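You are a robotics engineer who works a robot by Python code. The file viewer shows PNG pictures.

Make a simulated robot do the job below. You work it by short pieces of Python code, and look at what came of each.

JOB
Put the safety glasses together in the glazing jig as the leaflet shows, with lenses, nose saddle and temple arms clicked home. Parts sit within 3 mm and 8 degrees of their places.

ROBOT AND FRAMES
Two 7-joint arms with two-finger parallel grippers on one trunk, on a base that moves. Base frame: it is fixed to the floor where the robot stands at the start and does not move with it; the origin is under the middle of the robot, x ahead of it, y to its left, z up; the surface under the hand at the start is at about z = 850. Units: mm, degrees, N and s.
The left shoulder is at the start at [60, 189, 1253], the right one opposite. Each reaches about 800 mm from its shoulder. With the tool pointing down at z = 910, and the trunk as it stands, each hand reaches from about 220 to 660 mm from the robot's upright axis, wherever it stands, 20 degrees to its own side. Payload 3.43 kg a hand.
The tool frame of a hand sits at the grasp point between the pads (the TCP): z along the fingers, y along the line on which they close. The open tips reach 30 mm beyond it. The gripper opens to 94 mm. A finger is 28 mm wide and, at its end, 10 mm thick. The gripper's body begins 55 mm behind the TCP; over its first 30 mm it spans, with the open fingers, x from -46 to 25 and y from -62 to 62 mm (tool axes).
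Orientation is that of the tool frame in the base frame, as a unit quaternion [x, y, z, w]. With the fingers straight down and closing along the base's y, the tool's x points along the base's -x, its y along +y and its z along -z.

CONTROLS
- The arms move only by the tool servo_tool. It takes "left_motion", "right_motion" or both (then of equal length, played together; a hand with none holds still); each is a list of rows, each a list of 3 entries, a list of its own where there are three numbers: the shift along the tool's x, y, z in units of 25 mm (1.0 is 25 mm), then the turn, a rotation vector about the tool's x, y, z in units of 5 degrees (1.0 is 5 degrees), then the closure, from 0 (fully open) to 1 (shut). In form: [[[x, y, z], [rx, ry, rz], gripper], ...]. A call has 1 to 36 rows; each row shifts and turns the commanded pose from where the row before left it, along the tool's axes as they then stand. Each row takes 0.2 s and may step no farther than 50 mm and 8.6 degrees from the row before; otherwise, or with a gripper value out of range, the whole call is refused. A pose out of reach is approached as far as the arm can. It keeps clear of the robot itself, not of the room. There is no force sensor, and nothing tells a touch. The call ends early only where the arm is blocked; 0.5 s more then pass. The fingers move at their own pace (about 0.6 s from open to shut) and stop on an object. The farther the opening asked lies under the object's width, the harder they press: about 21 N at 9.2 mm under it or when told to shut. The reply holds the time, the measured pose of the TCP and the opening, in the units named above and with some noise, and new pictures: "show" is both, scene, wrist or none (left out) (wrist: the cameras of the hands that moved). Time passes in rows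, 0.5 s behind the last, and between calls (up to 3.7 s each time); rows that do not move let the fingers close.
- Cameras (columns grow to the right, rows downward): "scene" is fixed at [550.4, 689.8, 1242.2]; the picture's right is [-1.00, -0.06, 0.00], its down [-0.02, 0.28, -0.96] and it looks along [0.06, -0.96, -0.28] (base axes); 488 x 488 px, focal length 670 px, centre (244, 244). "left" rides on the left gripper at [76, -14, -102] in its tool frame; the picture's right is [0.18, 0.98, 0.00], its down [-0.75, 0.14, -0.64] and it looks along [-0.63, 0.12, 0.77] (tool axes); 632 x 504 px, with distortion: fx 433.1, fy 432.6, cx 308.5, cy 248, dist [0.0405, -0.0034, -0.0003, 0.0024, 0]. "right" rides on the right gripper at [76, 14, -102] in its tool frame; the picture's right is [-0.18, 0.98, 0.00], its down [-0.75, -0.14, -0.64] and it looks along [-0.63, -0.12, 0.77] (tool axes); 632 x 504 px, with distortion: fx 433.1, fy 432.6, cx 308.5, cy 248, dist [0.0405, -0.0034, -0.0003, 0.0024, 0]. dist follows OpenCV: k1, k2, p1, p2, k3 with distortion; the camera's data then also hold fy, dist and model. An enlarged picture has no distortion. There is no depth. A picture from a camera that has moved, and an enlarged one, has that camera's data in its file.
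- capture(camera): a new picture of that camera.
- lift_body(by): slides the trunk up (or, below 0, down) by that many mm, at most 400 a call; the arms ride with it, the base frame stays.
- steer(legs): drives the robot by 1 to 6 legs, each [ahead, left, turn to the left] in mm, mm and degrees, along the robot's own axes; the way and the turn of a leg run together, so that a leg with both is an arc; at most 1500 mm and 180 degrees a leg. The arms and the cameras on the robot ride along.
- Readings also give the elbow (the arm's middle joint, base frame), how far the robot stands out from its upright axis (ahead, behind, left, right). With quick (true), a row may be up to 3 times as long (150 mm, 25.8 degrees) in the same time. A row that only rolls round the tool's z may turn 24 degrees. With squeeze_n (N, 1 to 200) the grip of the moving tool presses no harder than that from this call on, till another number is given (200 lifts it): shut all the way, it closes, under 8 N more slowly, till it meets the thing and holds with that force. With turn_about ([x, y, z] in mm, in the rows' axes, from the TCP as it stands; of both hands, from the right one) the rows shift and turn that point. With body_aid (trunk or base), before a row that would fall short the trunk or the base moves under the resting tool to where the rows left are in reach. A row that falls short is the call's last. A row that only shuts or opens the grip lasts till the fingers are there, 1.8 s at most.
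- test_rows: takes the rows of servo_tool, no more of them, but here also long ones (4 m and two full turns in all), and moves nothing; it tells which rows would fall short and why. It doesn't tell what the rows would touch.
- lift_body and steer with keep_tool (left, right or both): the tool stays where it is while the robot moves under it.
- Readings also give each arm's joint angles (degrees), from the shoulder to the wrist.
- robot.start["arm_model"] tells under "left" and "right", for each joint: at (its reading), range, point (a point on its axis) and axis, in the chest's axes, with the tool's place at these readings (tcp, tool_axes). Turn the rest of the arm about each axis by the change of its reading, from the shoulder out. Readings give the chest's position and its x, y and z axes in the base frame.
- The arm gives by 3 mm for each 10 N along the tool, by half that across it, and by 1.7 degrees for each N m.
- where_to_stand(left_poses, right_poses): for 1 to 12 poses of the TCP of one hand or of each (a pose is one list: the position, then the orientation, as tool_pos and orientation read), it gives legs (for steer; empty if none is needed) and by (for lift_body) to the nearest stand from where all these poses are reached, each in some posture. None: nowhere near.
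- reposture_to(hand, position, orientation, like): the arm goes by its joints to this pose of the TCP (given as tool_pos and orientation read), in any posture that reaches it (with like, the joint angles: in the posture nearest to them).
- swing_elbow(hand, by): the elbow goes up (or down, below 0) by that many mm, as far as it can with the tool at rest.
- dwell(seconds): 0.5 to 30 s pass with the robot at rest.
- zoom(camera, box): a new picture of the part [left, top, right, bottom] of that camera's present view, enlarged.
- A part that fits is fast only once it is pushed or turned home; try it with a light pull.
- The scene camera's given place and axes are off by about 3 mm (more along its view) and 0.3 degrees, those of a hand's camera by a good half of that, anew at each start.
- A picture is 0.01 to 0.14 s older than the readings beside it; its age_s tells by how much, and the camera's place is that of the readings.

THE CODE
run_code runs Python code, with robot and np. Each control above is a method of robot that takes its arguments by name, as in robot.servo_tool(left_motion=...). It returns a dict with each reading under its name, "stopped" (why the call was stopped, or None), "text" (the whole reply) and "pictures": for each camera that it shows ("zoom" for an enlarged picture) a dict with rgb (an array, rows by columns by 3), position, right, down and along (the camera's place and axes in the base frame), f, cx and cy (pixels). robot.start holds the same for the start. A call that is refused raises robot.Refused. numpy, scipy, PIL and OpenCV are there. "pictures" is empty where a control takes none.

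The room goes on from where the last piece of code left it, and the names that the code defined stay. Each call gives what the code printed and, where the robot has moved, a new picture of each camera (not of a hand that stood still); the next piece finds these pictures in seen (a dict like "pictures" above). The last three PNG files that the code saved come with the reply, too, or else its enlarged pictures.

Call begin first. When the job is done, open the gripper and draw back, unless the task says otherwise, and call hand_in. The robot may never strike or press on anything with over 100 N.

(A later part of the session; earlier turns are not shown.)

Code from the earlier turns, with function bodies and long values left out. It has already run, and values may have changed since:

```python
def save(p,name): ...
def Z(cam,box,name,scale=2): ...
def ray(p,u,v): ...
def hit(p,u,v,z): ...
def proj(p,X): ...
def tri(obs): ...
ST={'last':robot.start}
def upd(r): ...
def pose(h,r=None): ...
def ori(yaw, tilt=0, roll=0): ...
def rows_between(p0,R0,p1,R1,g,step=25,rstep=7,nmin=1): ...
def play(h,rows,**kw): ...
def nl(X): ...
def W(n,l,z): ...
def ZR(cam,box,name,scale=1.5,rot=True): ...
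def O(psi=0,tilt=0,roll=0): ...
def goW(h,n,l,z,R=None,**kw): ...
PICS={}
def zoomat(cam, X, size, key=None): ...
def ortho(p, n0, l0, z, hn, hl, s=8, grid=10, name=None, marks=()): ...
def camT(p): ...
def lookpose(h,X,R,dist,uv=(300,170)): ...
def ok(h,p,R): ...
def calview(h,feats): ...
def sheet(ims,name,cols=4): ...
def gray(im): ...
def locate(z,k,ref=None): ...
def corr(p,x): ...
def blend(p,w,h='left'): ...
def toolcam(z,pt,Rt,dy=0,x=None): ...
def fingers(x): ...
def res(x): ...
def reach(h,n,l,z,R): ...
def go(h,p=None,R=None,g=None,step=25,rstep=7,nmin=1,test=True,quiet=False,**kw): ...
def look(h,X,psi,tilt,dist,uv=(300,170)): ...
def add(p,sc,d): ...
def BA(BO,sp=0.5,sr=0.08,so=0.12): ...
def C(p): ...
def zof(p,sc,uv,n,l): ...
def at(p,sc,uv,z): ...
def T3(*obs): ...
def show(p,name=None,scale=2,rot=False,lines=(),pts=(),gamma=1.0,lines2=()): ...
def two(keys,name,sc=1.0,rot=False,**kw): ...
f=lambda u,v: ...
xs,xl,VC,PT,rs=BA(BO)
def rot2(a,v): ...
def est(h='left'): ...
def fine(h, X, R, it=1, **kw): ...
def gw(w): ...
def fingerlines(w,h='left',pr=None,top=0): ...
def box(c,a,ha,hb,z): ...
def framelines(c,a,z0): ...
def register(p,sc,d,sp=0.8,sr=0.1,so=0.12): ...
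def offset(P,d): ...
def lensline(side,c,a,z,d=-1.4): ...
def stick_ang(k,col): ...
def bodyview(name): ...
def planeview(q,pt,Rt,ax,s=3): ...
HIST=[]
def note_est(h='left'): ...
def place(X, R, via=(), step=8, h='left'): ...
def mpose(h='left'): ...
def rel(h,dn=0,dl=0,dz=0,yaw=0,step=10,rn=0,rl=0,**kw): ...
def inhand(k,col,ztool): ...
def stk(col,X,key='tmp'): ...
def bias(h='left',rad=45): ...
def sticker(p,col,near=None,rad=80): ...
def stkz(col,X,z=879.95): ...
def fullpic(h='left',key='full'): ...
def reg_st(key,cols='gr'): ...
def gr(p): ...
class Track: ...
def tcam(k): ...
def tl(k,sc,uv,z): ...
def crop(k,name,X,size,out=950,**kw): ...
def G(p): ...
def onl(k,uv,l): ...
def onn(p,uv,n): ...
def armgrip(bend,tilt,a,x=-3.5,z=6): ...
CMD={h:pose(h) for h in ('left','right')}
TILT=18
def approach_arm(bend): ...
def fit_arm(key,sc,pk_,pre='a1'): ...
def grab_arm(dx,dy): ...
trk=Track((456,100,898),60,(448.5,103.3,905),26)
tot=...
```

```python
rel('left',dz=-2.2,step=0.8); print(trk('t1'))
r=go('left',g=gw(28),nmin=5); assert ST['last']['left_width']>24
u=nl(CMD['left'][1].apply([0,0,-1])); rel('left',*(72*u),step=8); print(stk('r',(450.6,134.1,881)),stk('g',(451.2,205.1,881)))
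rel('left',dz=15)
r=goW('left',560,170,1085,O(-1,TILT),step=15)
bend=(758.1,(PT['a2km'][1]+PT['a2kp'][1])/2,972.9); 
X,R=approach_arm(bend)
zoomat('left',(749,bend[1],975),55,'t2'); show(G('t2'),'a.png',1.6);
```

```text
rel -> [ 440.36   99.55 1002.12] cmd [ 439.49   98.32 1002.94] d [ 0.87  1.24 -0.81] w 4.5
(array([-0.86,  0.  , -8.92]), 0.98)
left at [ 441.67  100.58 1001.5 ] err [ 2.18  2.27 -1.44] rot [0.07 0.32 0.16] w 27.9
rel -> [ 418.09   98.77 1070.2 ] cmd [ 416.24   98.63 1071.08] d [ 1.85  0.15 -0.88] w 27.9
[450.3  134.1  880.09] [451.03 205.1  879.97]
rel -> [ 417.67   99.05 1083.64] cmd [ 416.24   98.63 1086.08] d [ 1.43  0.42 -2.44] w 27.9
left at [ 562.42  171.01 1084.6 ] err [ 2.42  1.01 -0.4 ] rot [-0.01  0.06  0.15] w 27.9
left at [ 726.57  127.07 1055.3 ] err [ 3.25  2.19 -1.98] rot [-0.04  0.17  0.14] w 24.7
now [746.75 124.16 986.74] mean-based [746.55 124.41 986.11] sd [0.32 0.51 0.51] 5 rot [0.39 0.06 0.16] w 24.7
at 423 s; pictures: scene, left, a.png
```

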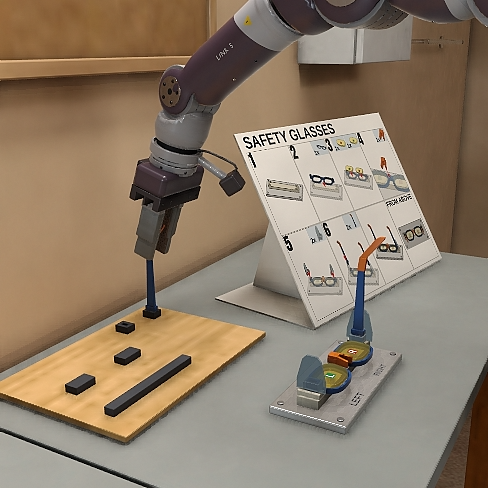

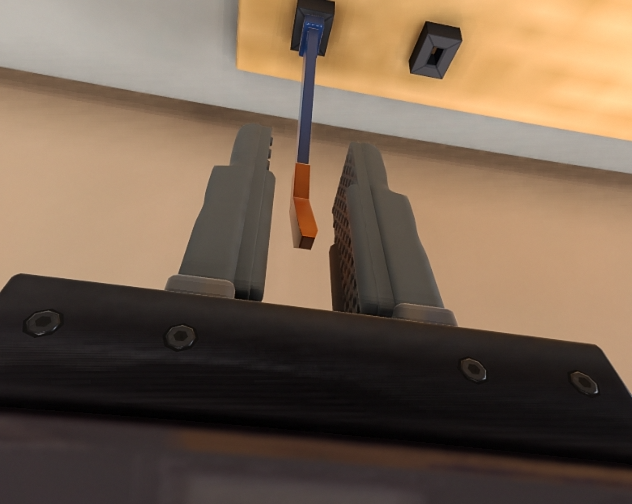

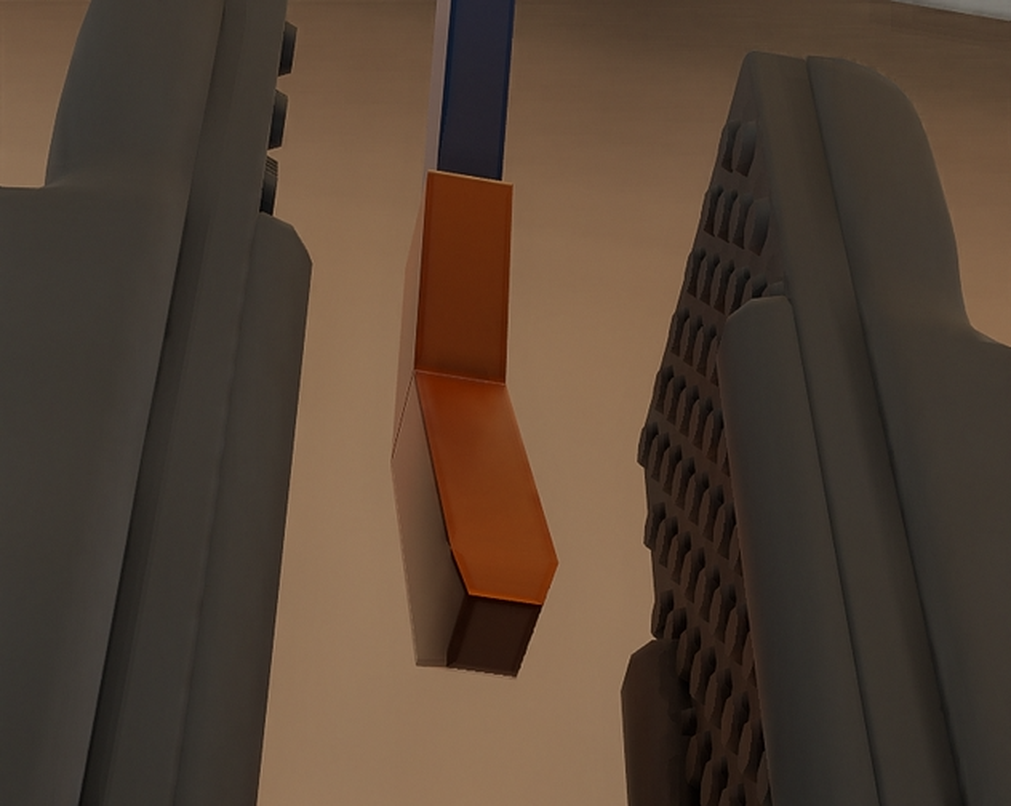

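```python
K,Tp,Sl=fit_arm('t2',1.6,dict(sm=(428,170),sp=(513,184),km=(415,370),kp=(505,383),tm=(469,595),tp=(543,604)),'a2')
grab_arm(Tp[0]-7.85,K[1]); 
rel('left',dz=6,step=1.5); rel('left',dz=14,step=3); rel('left',dn=-20,dl=20,dz=45,step=12)
PT['gj']=stkz('g',(451.2,205,880)); PT['rj']=stkz('r',(450.4,134,880),880.05)
FJ=(PT['gj']+PT['rj'])/2; d=PT['gj']-PT['rj']; FJA2=-np.degrees(np.arctan2(d[0],d[1])); FJ=FJ+rot2(FJA2,(5.9,0,0)); print(FJ,FJA2)
SK={'L':FJ+rot2(FJA2,(0,70.5,0)),'R':FJ+rot2(FJA2,(0,-70.5,0))}; print(SK)
R=O(-0.6,TILT+0.3)
r=goW('left',580,225,1062,R,step=15)
t=SK['L']+rot2(-0.6,(-13.9,0,0))
r=goW('left',t[0],t[1]-6,1060,R,step=15)
place((t[0],t[1]-2.5,1016),R,via=[(0,-3,32),(0,-2,22),(0,-1,12),(0,0,5)],step=6)
zoomat('scene',(457,240,898),60,'t1'); zoomat('left',(457,239,898),50,'t2'); reg_st('t2','r')
crop('t1','c1',(457,239,897),40)
sheet([show(G('c1'),None,1,gamma=0.7),show(G('t2'),None,1.55,gamma=0.7)],'a.png',2)
```

```text
shift in tool [ 0.77 -0.59 -0.22] res px [ 2.6  0.9  0.6 -1.1  1.9  0.5  0.6 -0.7 -4.1 -0.7 -0.2  1. ]
sm [ 1.2  -3.19 31.22]
sp [ 1.38  1.78 31.21]
km [-2.21 -3.11 14.62]
kp [-2.    1.86 14.54]
tm [  9.02  -2.24 -19.4 ]
tp [  8.78   1.3  -19.09]
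rel -> [744.9  123.28 985.44] cmd [742.58 122.48 988.37] d [ 2.32  0.8  -2.94] w 24.7
left at [744.9  123.26 985.1 ] err [ 2.32  0.78 -3.27] rot [0.09 0.11 0.35] w 12.6
left at [745.36 123.69 985.  ] err [ 2.78  1.21 -3.37] rot [-0.24 -0.08  0.41] w 4.6
rel -> [744.69 123.71 992.47] cmd [742.58 122.48 994.37] d [ 2.11  1.23 -1.9 ] w 4.6
rel -> [ 745.13  123.18 1006.97] cmd [ 742.58  122.48 1008.37] d [ 2.55  0.7  -1.4 ] w 4.6
rel -> [ 725.19  143.77 1050.04] cmd [ 722.58  142.48 1053.37] d [ 2.61  1.29 -3.33] w 4.6
[456.61 169.49 880.  ] -0.5560299606314465
{'L': array([457.29, 239.98, 880.  ]), 'R': array([455.92,  98.99, 880.  ])}
left at [ 582.47  225.27 1059.8 ] err [ 2.47  0.27 -2.2 ] rot [-0.24  0.08  0.05] w 4.6
left at [ 445.71  235.31 1057.7 ] err [ 2.32  1.18 -2.3 ] rot [-0.24  0.08  0.05] w 4.6
now [ 443.43  238.1  1016.44] mean-based [ 443.4   237.71 1016.07] sd [0.71 0.28 0.62] 6 rot [-0.11  0.16  0.25] w 4.6
Traceback (most recent call last):
  File "code103", line 13, in <module>
    zoomat('scene',(457,240,898),60,'t1'); zoomat('left',(457,239,898),50,'t2'); reg_st('t2','r')
                                                                                 ~~~~~~^^^^^^^^^^
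  File "code64", line 11, in reg_st
    z=zoomat('left',PT[col+'j'],55); uv,h=sticker(z,col,PT[col+'j'],130); d[col+'j']=proj(G(key),hit(G(z),*uv,880))[0]
                                          ~~~~~~~^^^^^^^^^^^^^^^^^^^^^^^
  File "code54", line 9, in sticker
    return np.array([M['m10']/M['m00'],M['m01']/M['m00']]),hull[:,0]
                     ~~~~~~~~^~~~~~~~~
ZeroDivisionError: float division by zero
at 440 s; pictures: scene, left, 1486_zoom.png, 1488_zoom.png, 1490_zoom.png
```

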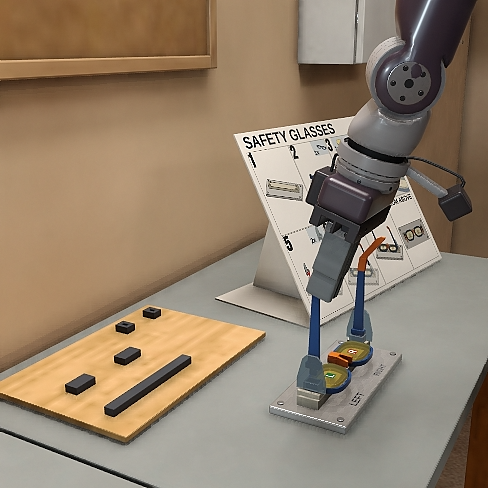

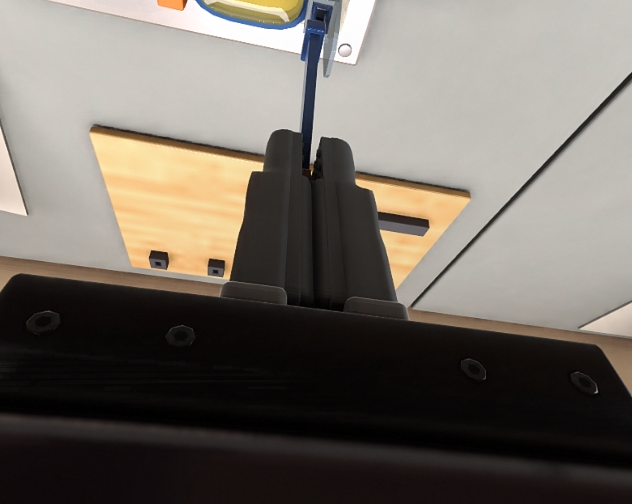

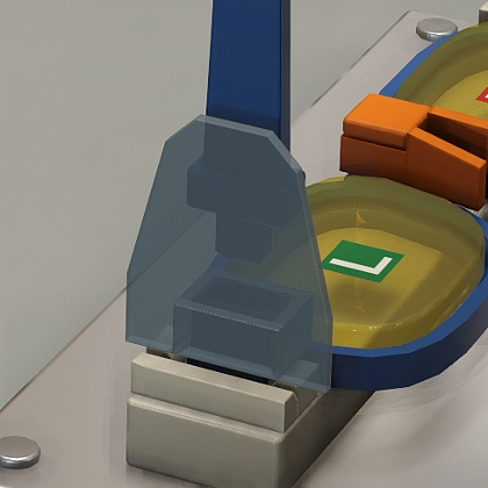

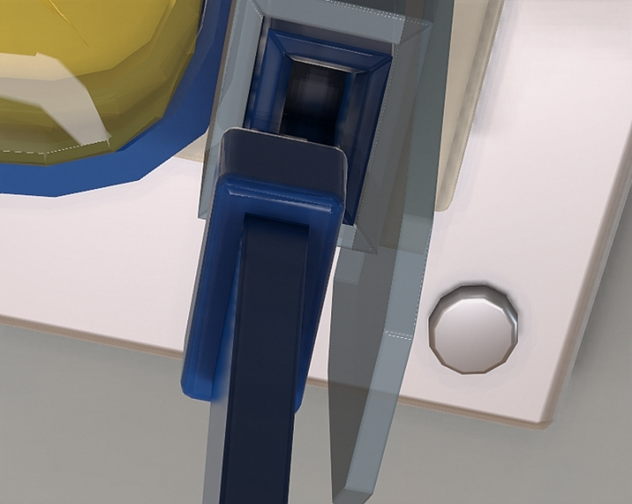

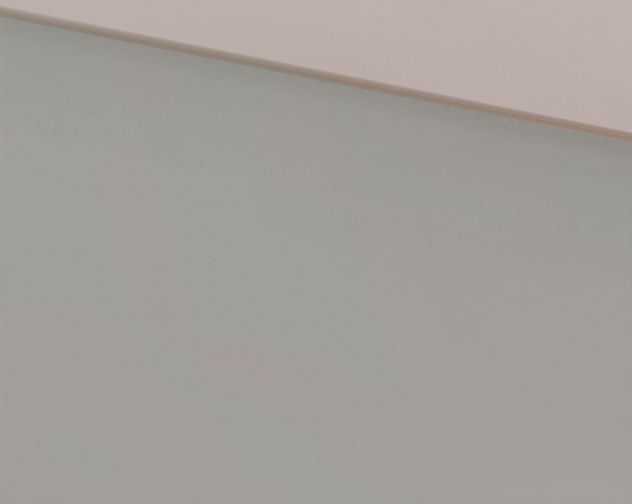

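```python
def stretch(q,lo,hi):
    o=dict(q); a=np.asarray(q['rgb']).astype(np.float32); o['rgb']=np.clip((a-lo)/(np.array(hi)-lo)*255,0,255); return o
crop('t1','c1',(457,239,897),40)
a=np.asarray(PICS['c1']['rgb'])[350:750,300:650].reshape(-1,3); lo=np.percentile(a,1,0)-6; hi=np.percentile(a,99,0)+10
sheet([show(stretch(G('c1'),lo,hi),None,1),show(G('t2'),None,1.55,gamma=0.7)],'a.png',2)
```

```text
at 440 s; pictures: a.png
```

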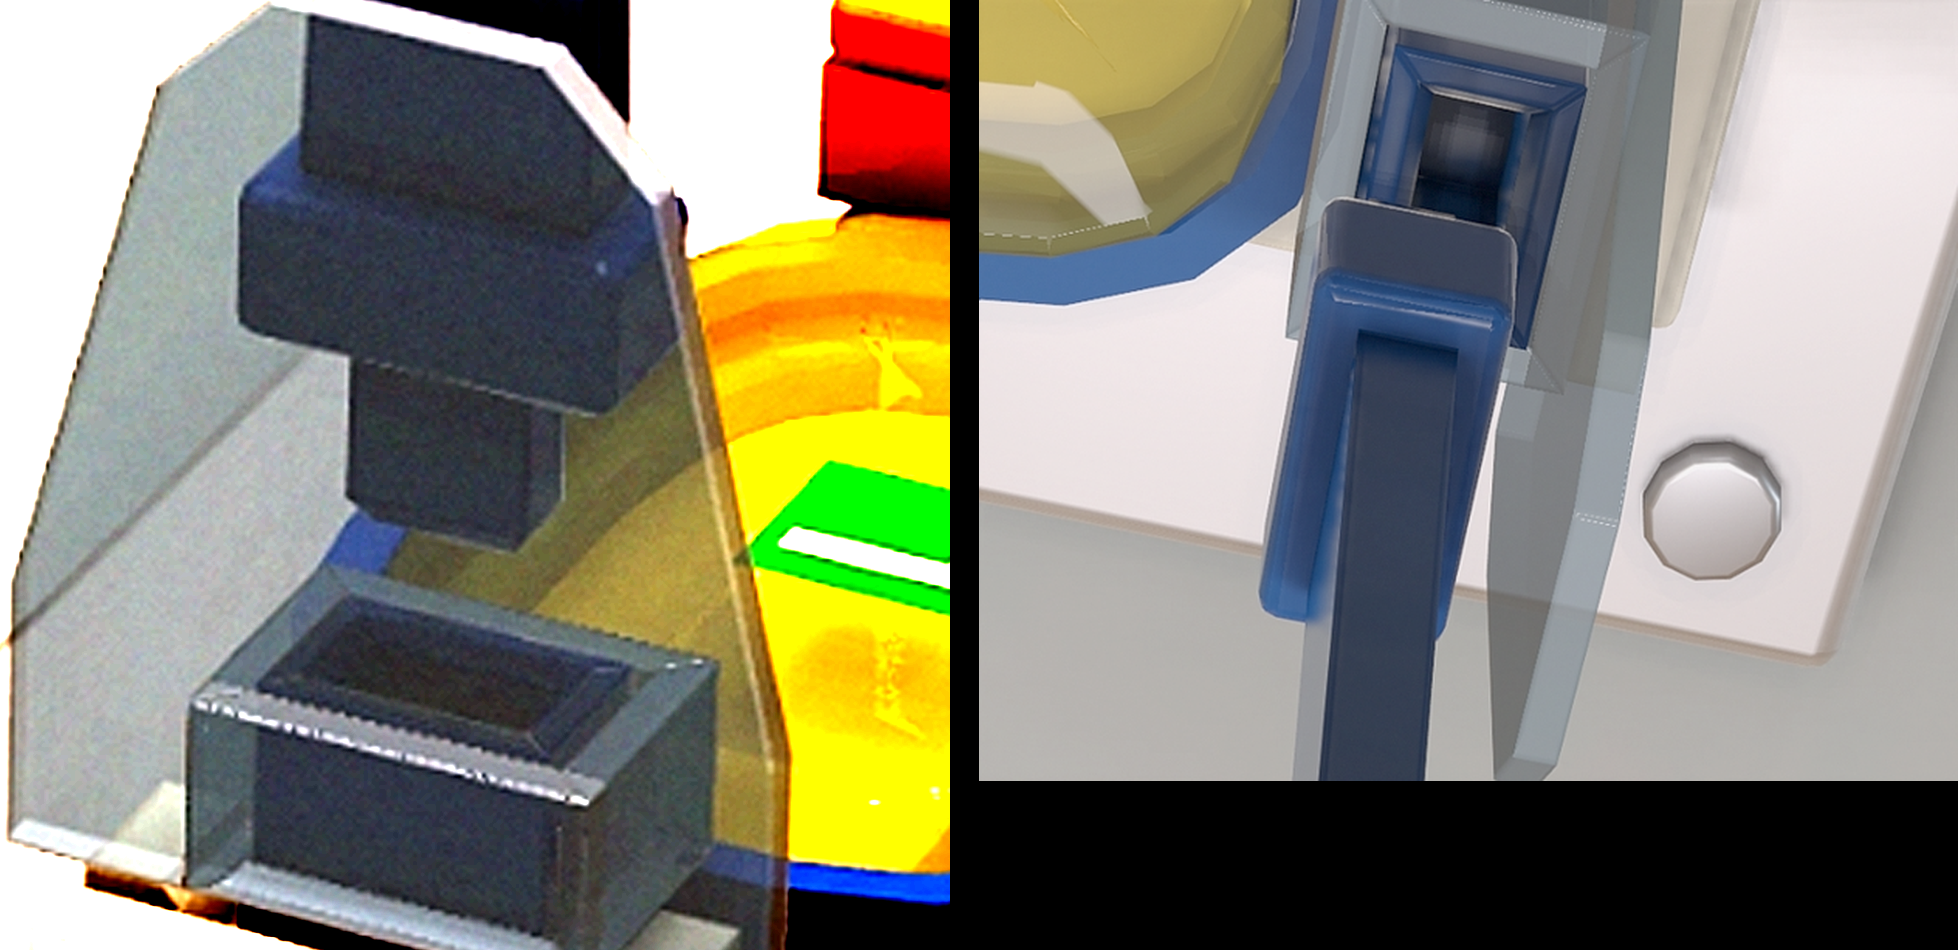

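```python
A=T3(('c1',1,(587,236)),('t2',1.55,(1459-979,349))); B=T3(('c1',1,(627,198)),('t2',1.55,(1359-979,330))); print(A,B)
S1=T3(('c1',1,(551,762)),('t2',1.55,(1586-979,86))); S2=T3(('c1',1,(632,668)),('t2',1.55,(1396-979,44))); print(S1,S2)
lc=(A[0][1]+B[0][1])/2; ls=(S1[0][1]+S2[0][1])/2
t1_=onl('c1',(347,494),lc+2); t2_=onl('c1',(526,533),lc+2); sf=onl('c1',(259,687),S1[0][1]-0.1)
mv=((S1[0][0]+sf[0])/2-(t1_[0]+t2_[0])/2,ls-lc); print(t1_,t2_,sf,'move',mv)
shb=onl('c1',(603,416),lc+3.7); print('shoulder bottom',shb)
zoomat('scene',(457,238,950),130,'t3')
nn=(t1_[0]+t2_[0])/2; show(G('t3'),'a.png',2,lines=[[(nn,lc+2,900),(nn,lc+2,1000)]]);
```

```text
(array([451.94, 239.81, 909.24]), [0.22, 0.22]) (array([452.04, 235.42, 909.04]), [0.17, 0.17])
(array([450.95, 244.67, 888.12]), [0.0, 0.0]) (array([450.94, 235.8 , 888.17]), [0.14, 0.14])
[462.39 239.61 895.07] [454.42 239.61 895.29] [463.96 244.57 888.14] move (np.float64(-0.9509481815543381), np.float64(2.6219634437672426))
shoulder bottom [450.55 241.31 902.31]
at 440 s; pictures: a.png
```

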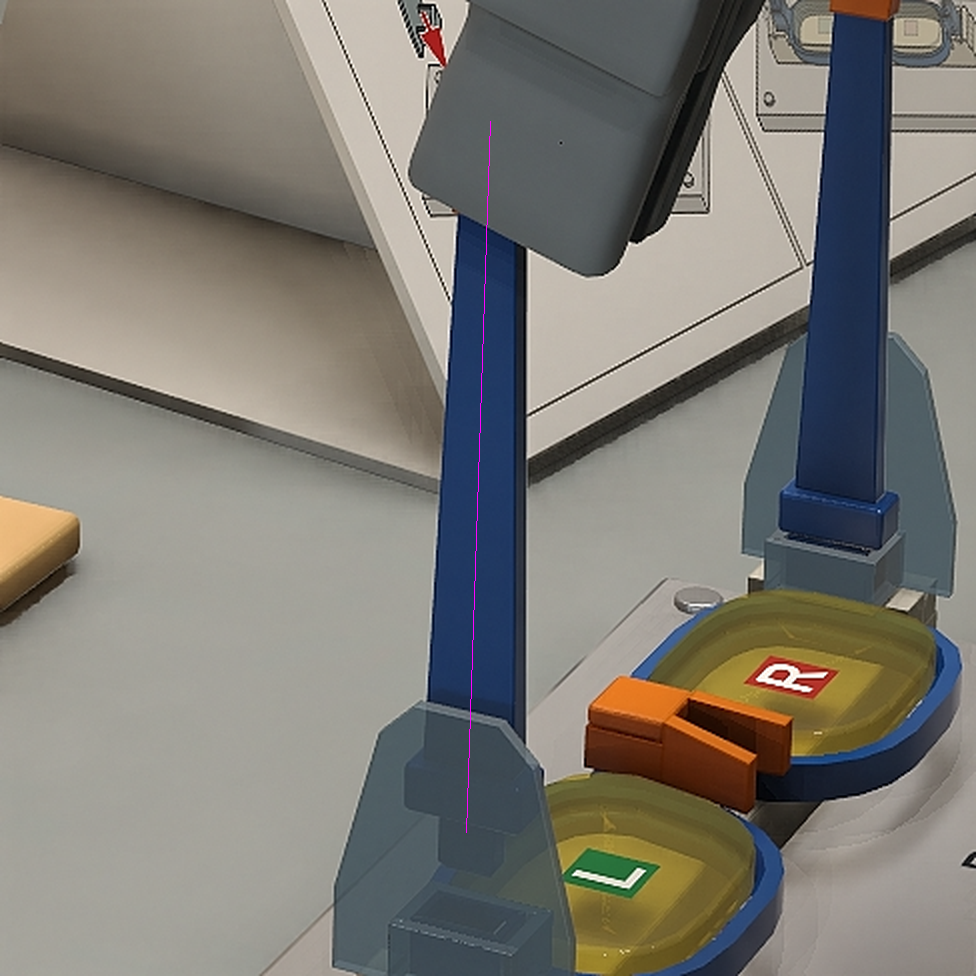

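```python
rel('left',dn=-0.95,dl=2.6,step=1); rel('left',dz=-4.2,step=1.5)
zoomat('scene',(457,240,898),60,'t1'); zoomat('left',(457,240,895),50,'t2')
crop('t1','c1',(457,240,895),36)
sheet([show(stretch(G('c1'),lo,hi),None,1),show(G('t2'),None,1.55,gamma=0.7)],'a.png',2)
```

```text
rel -> [ 441.91  239.68 1017.69] cmd [ 438.93  238.45 1018.23] d [ 2.98  1.22 -0.54] w 4.6
rel -> [ 442.64  239.81 1013.11] cmd [ 438.93  238.45 1014.03] d [ 3.7   1.36 -0.93] w 4.6
at 442 s; pictures: scene, left, a.png
```

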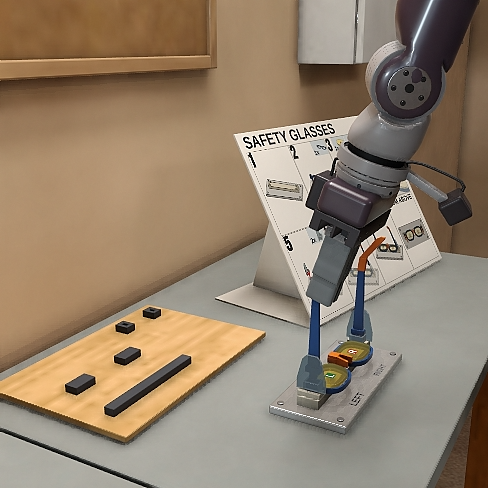

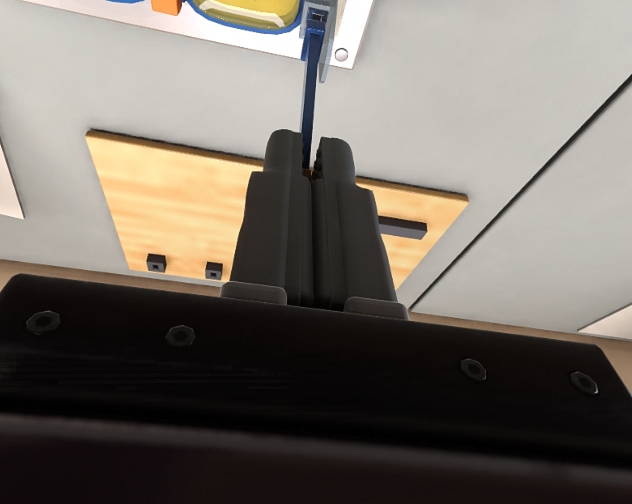

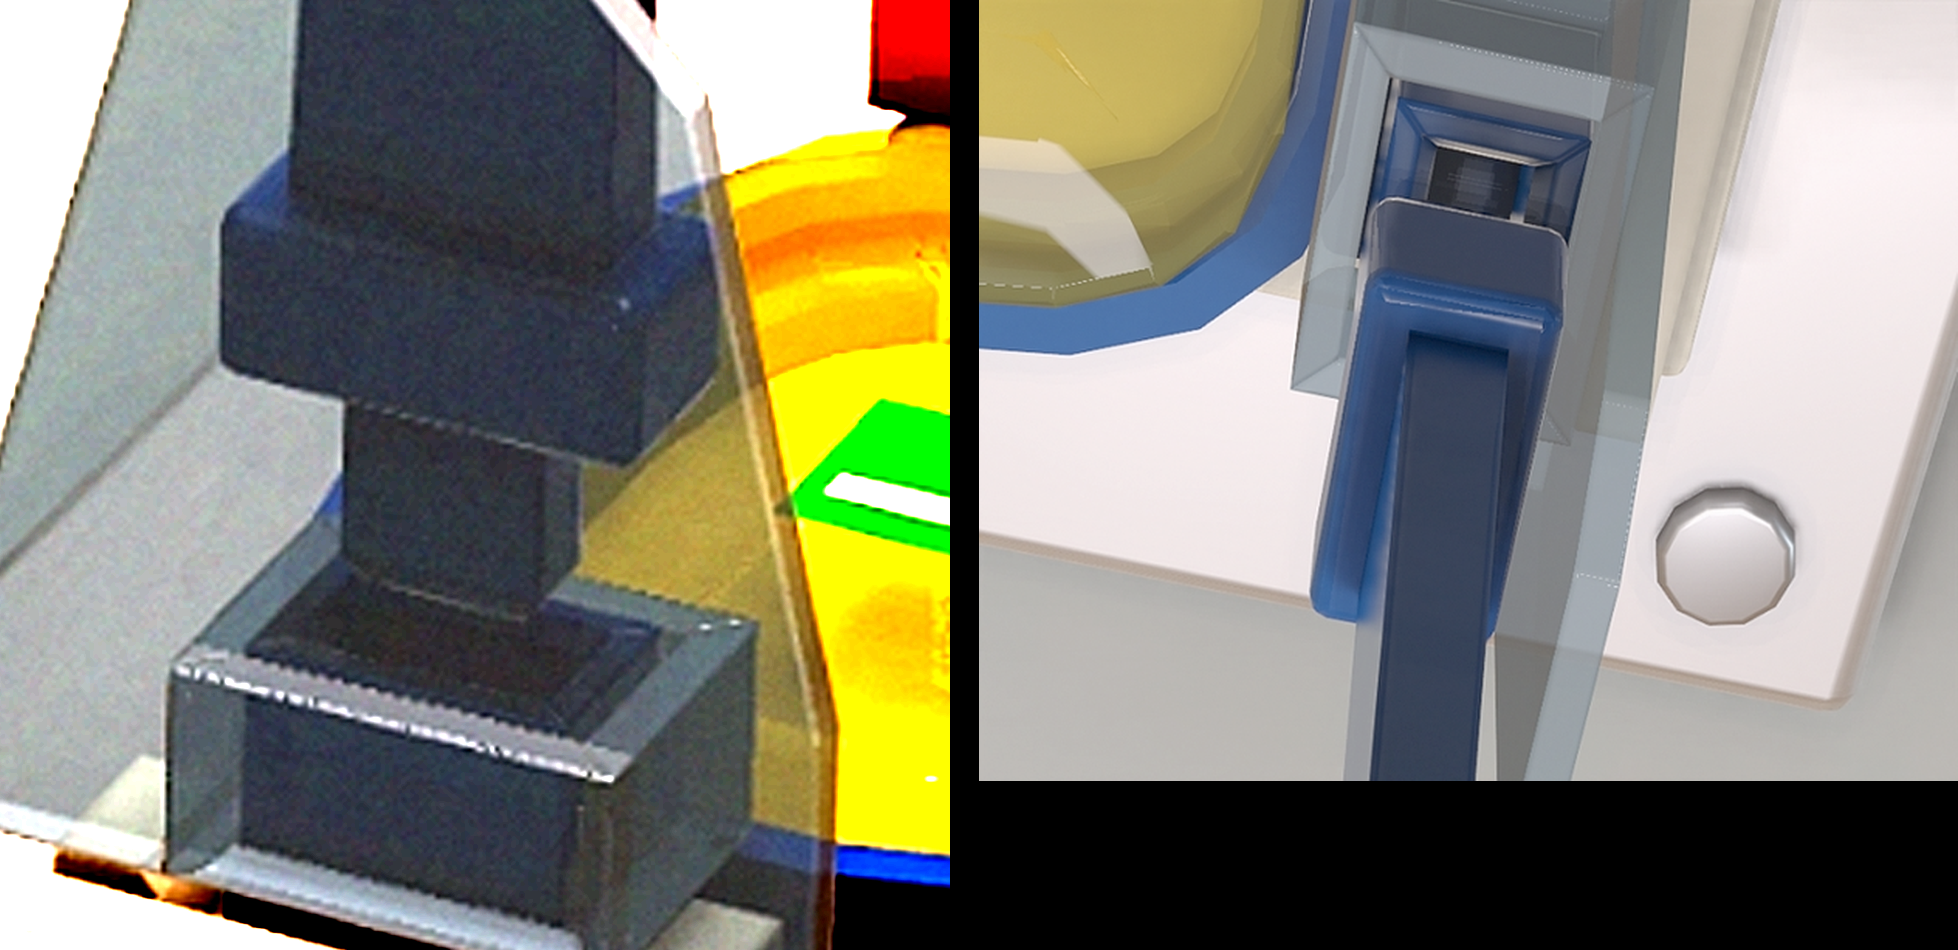

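```python
A=T3(('c1',1,(611,267)),('t2',1.55,(1509-979,349))); B=T3(('c1',1,(655,224)),('t2',1.55,(1409-979,330))); print(A,B)
S1=T3(('c1',1,(572,735)),('t2',1.55,(1591-979,140))); S2=T3(('c1',1,(662,630)),('t2',1.55,(1401-979,98))); print(S1,S2)
lc=(A[0][1]+B[0][1])/2; ls=(S1[0][1]+S2[0][1])/2
t1_=onl('c1',(340,556),lc+2); t2_=onl('c1',(541,599),lc+2); sf=onl('c1',(247,651),S1[0][1]-0.1)
mv=((S1[0][0]+sf[0])/2-(t1_[0]+t2_[0])/2,ls-lc); print(t1_,t2_,sf,'move',mv)
print('shoulder bottom',onl('c1',(626,467),lc+3.7))
rel('left',dn=float(np.clip(mv[0],-1,1)),dl=float(np.clip(mv[1],-1,1)),dz=-1.2,nmin=2); tot=1.2
for i in range(7):
    rel('left',dz=-1.2,nmin=2); tot+=1.2
    if HIST[-1][2][2]>1.5: break
print(tot)
zoomat('scene',(457,240,898),60,'t1'); zoomat('left',(457,240,895),50,'t2'); crop('t1','c1',(457,240,892),36,780)
sheet([show(stretch(G('c1'),lo,hi),None,1),show(G('t2'),None,1.3,gamma=0.7)],'a.png',2)
```

```text
(array([451.25, 241.46, 905.47]), [0.1, 0.1]) (array([451.36, 237.05, 905.26]), [0.06, 0.06])
(array([451.07, 244.5 , 888.02]), [0.08, 0.08]) (array([451.04, 235.68, 888.11]), [0.07, 0.07])
[461.75 241.26 891.05] [453.71 241.26 891.33] [464.04 244.4  888.02] move (np.float64(-0.17687658852253207), np.float64(0.834782519530819))
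shoulder bottom [449.87 242.96 898.46]
rel -> [ 441.97  241.37 1011.34] cmd [ 438.76  239.29 1012.83] d [ 3.22  2.08 -1.5 ] w 4.6
rel -> [ 441.89  240.25 1009.87] cmd [ 438.76  239.29 1011.63] d [ 3.13  0.97 -1.76] w 4.6
rel -> [ 442.16  240.1  1008.49] cmd [ 438.76  239.29 1010.43] d [ 3.41  0.82 -1.94] w 4.6
rel -> [ 441.8   240.67 1006.65] cmd [ 438.76  239.29 1009.23] d [ 3.05  1.39 -2.59] w 4.6
rel -> [ 442.61  239.56 1005.19] cmd [ 438.76  239.29 1008.03] d [ 3.85  0.28 -2.85] w 4.6
rel -> [ 441.85  240.76 1005.19] cmd [ 438.76  239.29 1006.83] d [ 3.09  1.47 -1.65] w 4.6
rel -> [ 442.89  241.43 1003.37] cmd [ 438.76  239.29 1005.63] d [ 4.13  2.15 -2.26] w 4.6
rel -> [ 442.73  240.9  1003.41] cmd [ 438.76  239.29 1004.43] d [ 3.97  1.61 -1.02] w 4.6
9.6
at 448 s; pictures: scene, left, a.png
```

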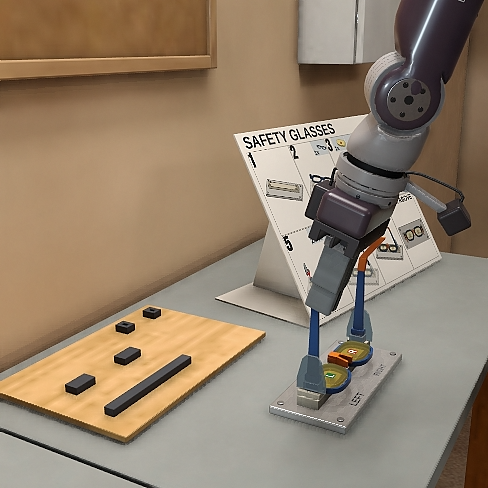

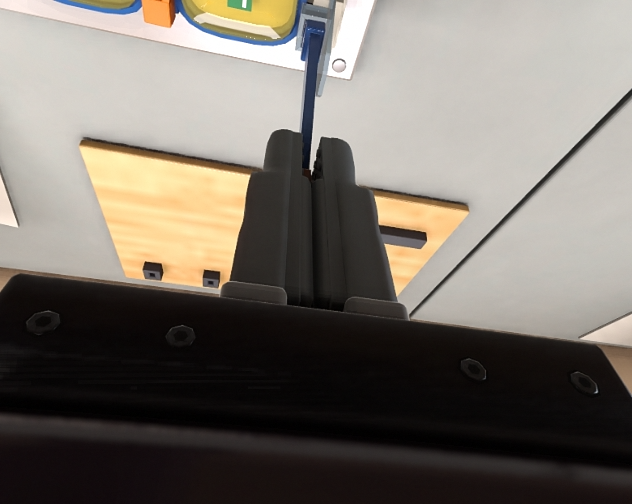

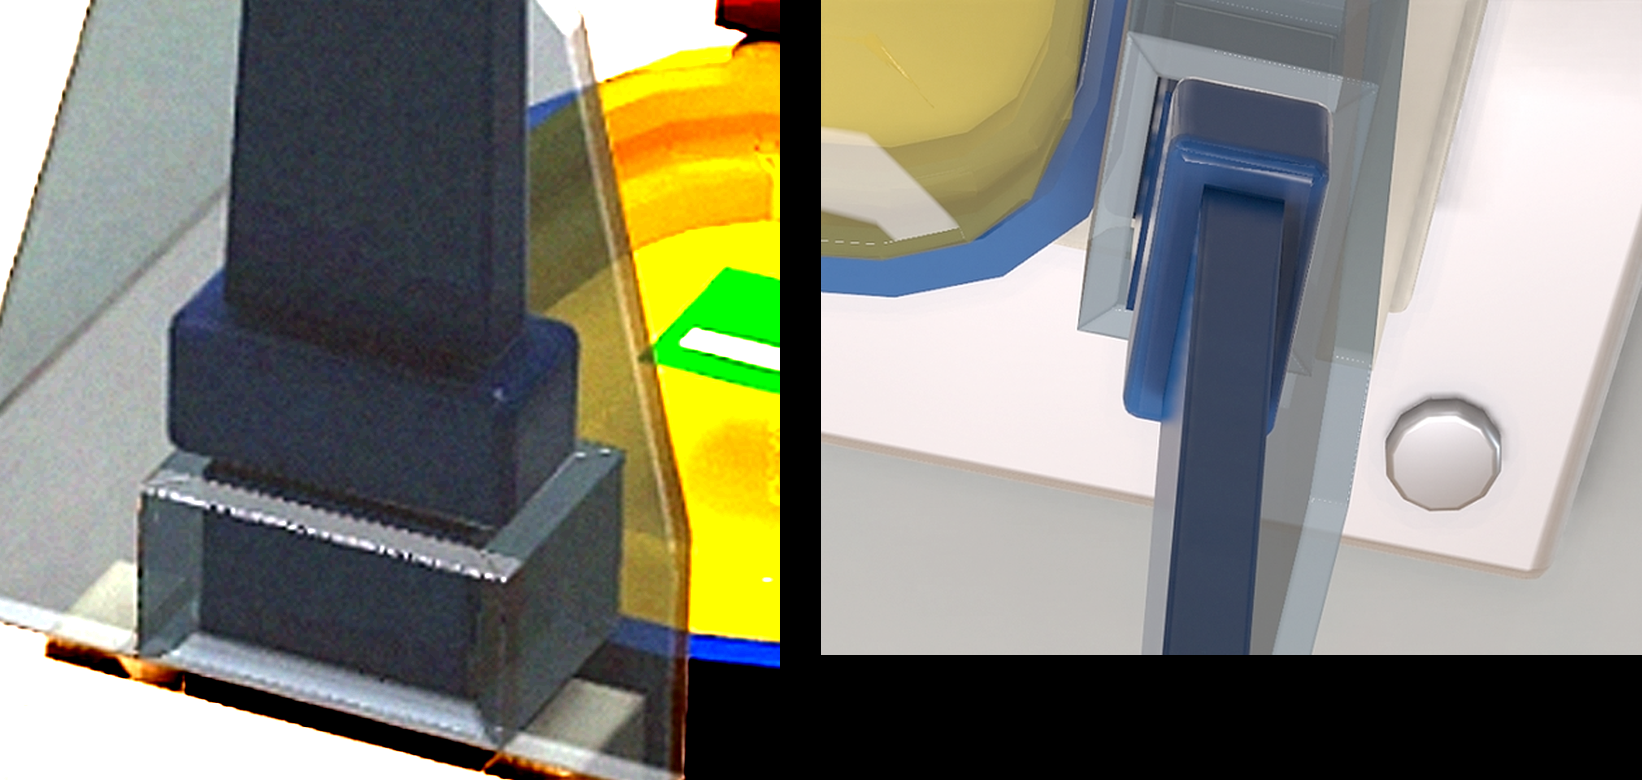

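```python
for i in range(5): rel('left',dz=-1.2,nmin=2)
print(stk('g',(451.1,205.1,881)),stk('r',(450.4,134.1,881)))
zoomat('scene',(457,240,898),60,'t0')
rel('left',dz=6.5,step=1.3); print(stk('g',(451.1,205.1,881)),stk('r',(450.4,134.1,881))); zoomat('scene',(457,240,898),60,'t1')
rel('left',dz=3.0,step=0.9); print(stk('g',(451.1,205.1,882)),stk('r',(450.4,134.1,882))); zoomat('scene',(457,240,898),60,'t2')
for k in '012': crop('t'+k,'c'+k,(457,240,890),40,640)
sheet([show(stretch(G('c'+k),lo,hi+20),None,1) for k in '012'],'a.png',3)
```

```text
rel -> [ 442.46  240.77 1003.43] cmd [ 438.76  239.29 1003.23] d [3.71 1.49 0.19] w 4.6
rel -> [ 442.09  240.87 1003.08] cmd [ 438.76  239.29 1002.03] d [3.33 1.58 1.04] w 4.6
rel -> [ 442.08  240.89 1003.08] cmd [ 438.76  239.29 1000.83] d [3.32 1.6  2.25] w 4.6
rel -> [ 442.02  240.46 1002.22] cmd [438.76 239.29 999.63] d [3.27 1.17 2.58] w 4.6
rel -> [ 442.1   240.25 1002.13] cmd [438.76 239.29 998.43] d [3.35 0.96 3.7 ] w 4.6
[451.19 205.1  879.88] [450.5  134.1  880.22]
rel -> [ 442.16  240.66 1002.9 ] cmd [ 438.76  239.29 1004.93] d [ 3.4   1.37 -2.04] w 4.6
[451.08 205.1  879.93] [450.4  134.1  880.05]
rel -> [ 442.93  240.17 1005.02] cmd [ 438.76  239.29 1007.93] d [ 4.17  0.88 -2.91] w 4.6
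[450.96 205.1  881.95] [450.25 134.1  881.98]
at 453 s; pictures: scene, a.png
```

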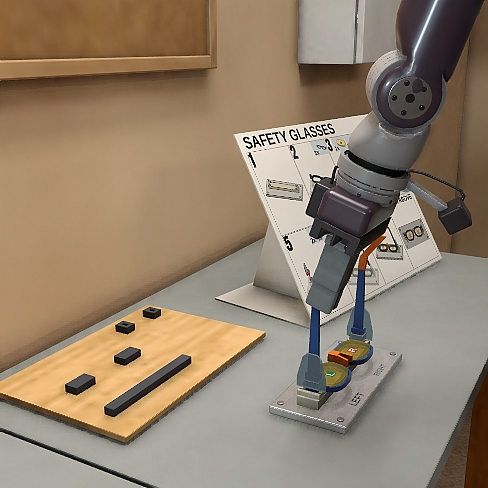

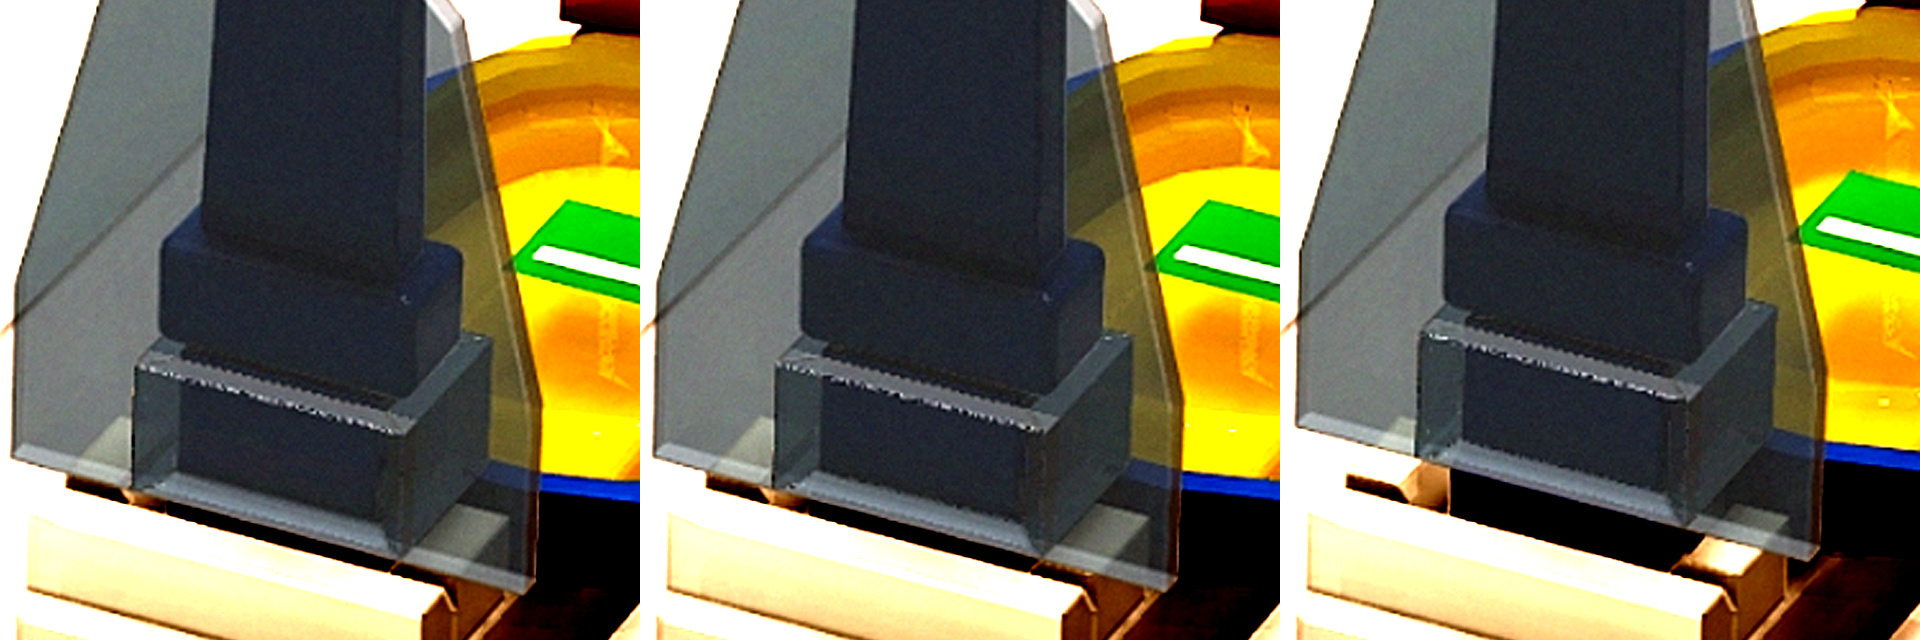

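```python
rel('left',dz=-2.9,step=0.8); print(stk('g',(451.1,205.1,881)),stk('r',(450.4,134.1,881)))
r=go('left',g=gw(30),nmin=5); assert ST['last']['left_width']>24
u=nl(CMD['left'][1].apply([0,0,-1])); rel('left',*(75*u),step=8); rel('left',dz=25)
r=goW('left',440,170,1110,O(0,-8),g=0,step=15)
print(stk('g',(451.1,205.1,881)),stk('r',(450.4,134.1,881)))
zoomat('scene',(455,170,940),200,'t1'); show(G('t1'),'a.png',2.2)
zoomat('left',(452,170,900),230,'t2'); show(G('t2'),'b.png',2,rot=True);
```

```text
rel -> [ 442.86  239.45 1002.72] cmd [ 438.76  239.29 1005.03] d [ 4.11  0.16 -2.32] w 4.6
[451.13 205.1  880.09] [450.43 134.1  880.18]
left at [ 442.57  239.69 1002.6 ] err [ 3.81  0.41 -2.43] rot [-0.22  0.02  0.36] w 29.6
rel -> [ 418.21  240.61 1074.21] cmd [ 415.06  239.3  1076.19] d [ 3.15  1.31 -1.98] w 29.6
rel -> [ 418.94  239.89 1097.92] cmd [ 415.06  239.3  1101.19] d [ 3.88  0.59 -3.27] w 29.6
left at [ 444.14  171.25 1106.4 ] err [ 4.14  1.25 -3.6 ] rot [ 0.1   0.01 -0.01] w 94.0
[451.09 205.1  879.9 ] [450.44 134.1  880.  ]
at 461 s; pictures: scene, left, a.png, b.png
```

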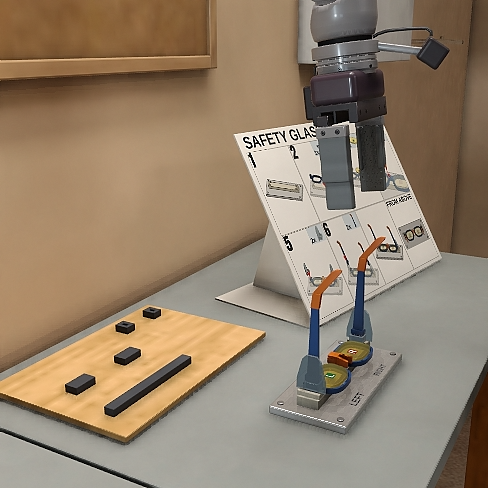

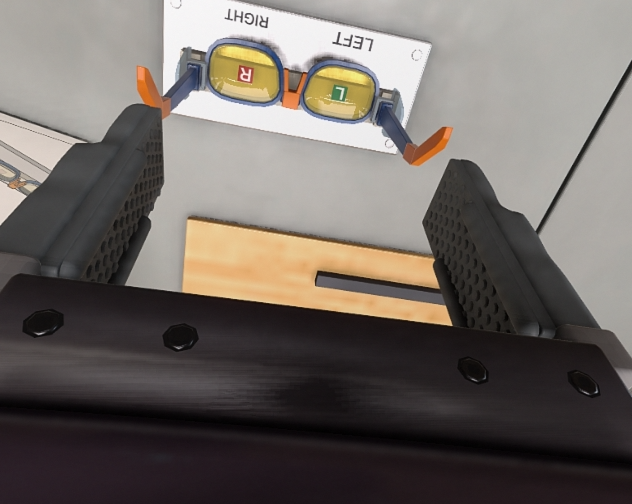

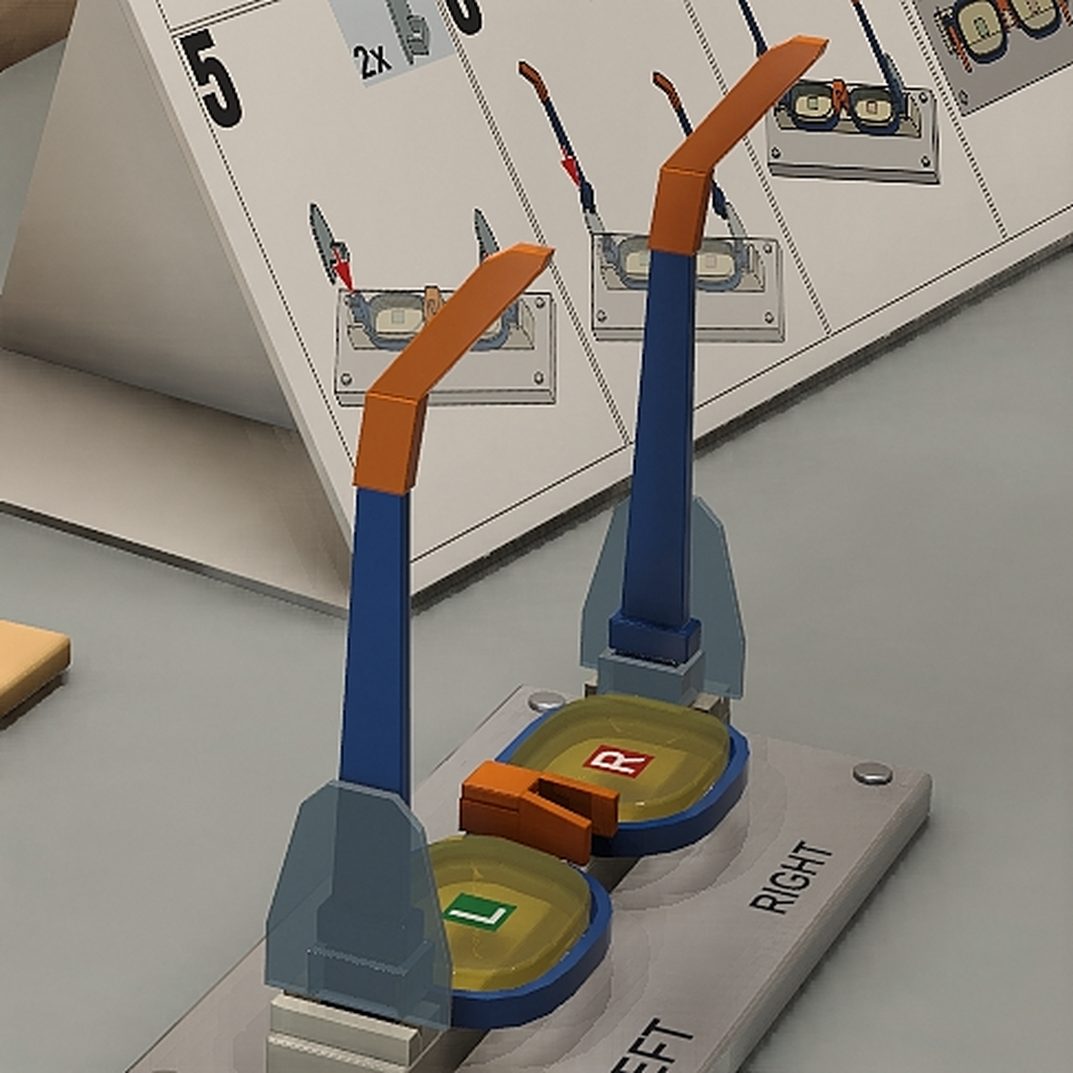

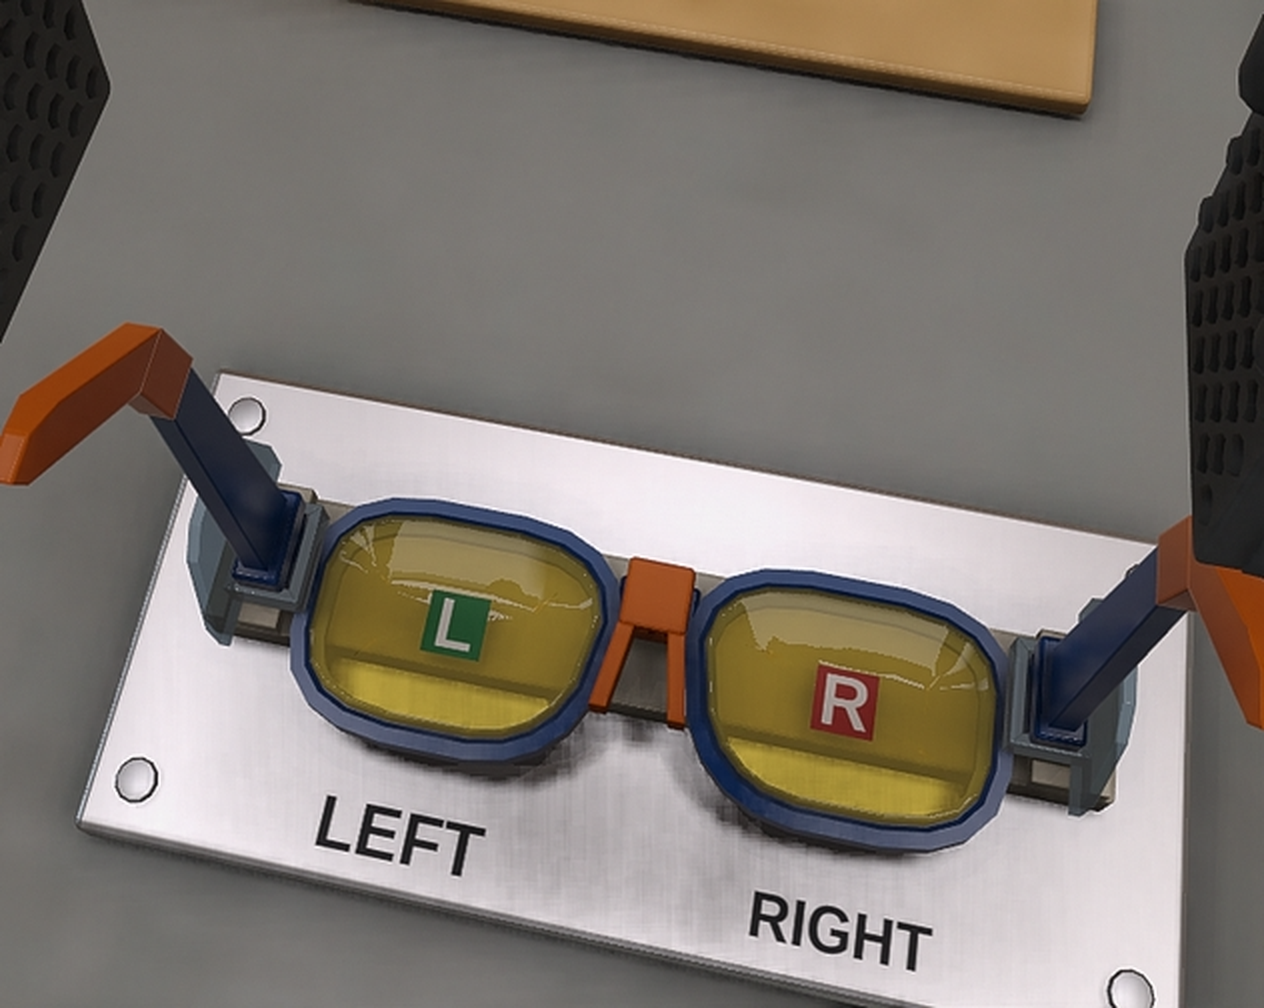

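```python
r=goW('left',400,290,1160,O(0,0),g=0,step=20)
upd(robot.dwell(seconds=4))
print(stk('g',(451.1,205.1,881)),stk('r',(450.4,134.1,881)))
print(ST['last']['left_width'],ST['last']['right_width'])
zoomat('scene',(455,170,935),220,'t1'); show(G('t1'),'a.png',1.6);
```

```text
left at [ 402.3   291.97 1157.4 ] err [ 2.3   1.97 -2.6 ] rot [-0.39  0.15  0.04] w 94.0
[451.1  205.1  879.89] [450.39 134.1  879.99]
94.0 94.2
at 467 s; pictures: scene, left, a.png
```

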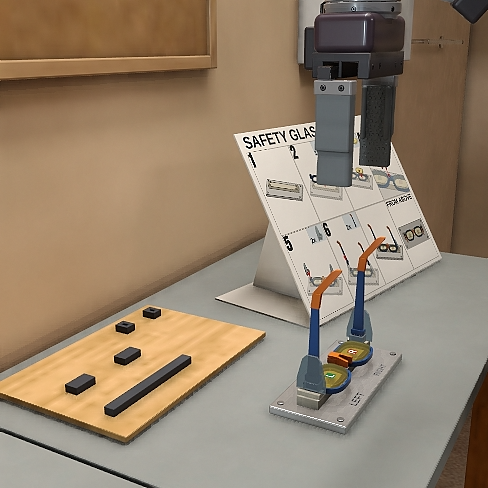

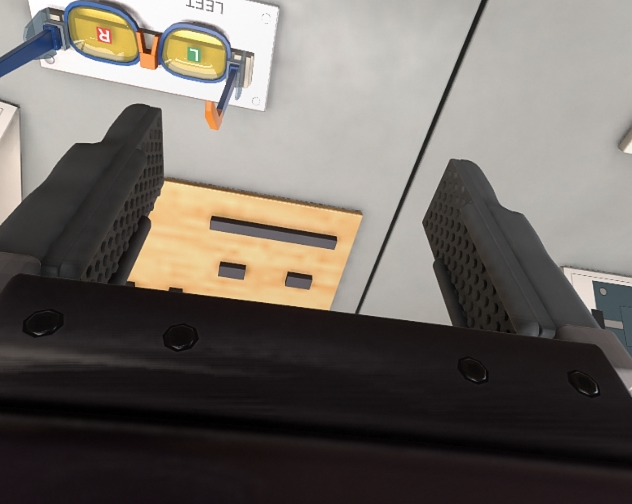

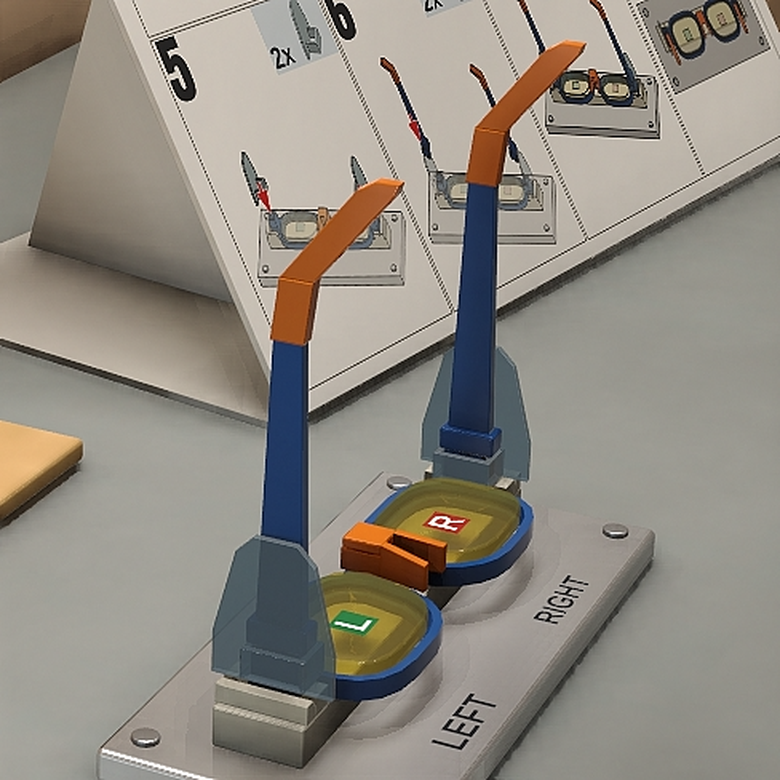

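Request:
hand_in()

```text
Handed in.
```

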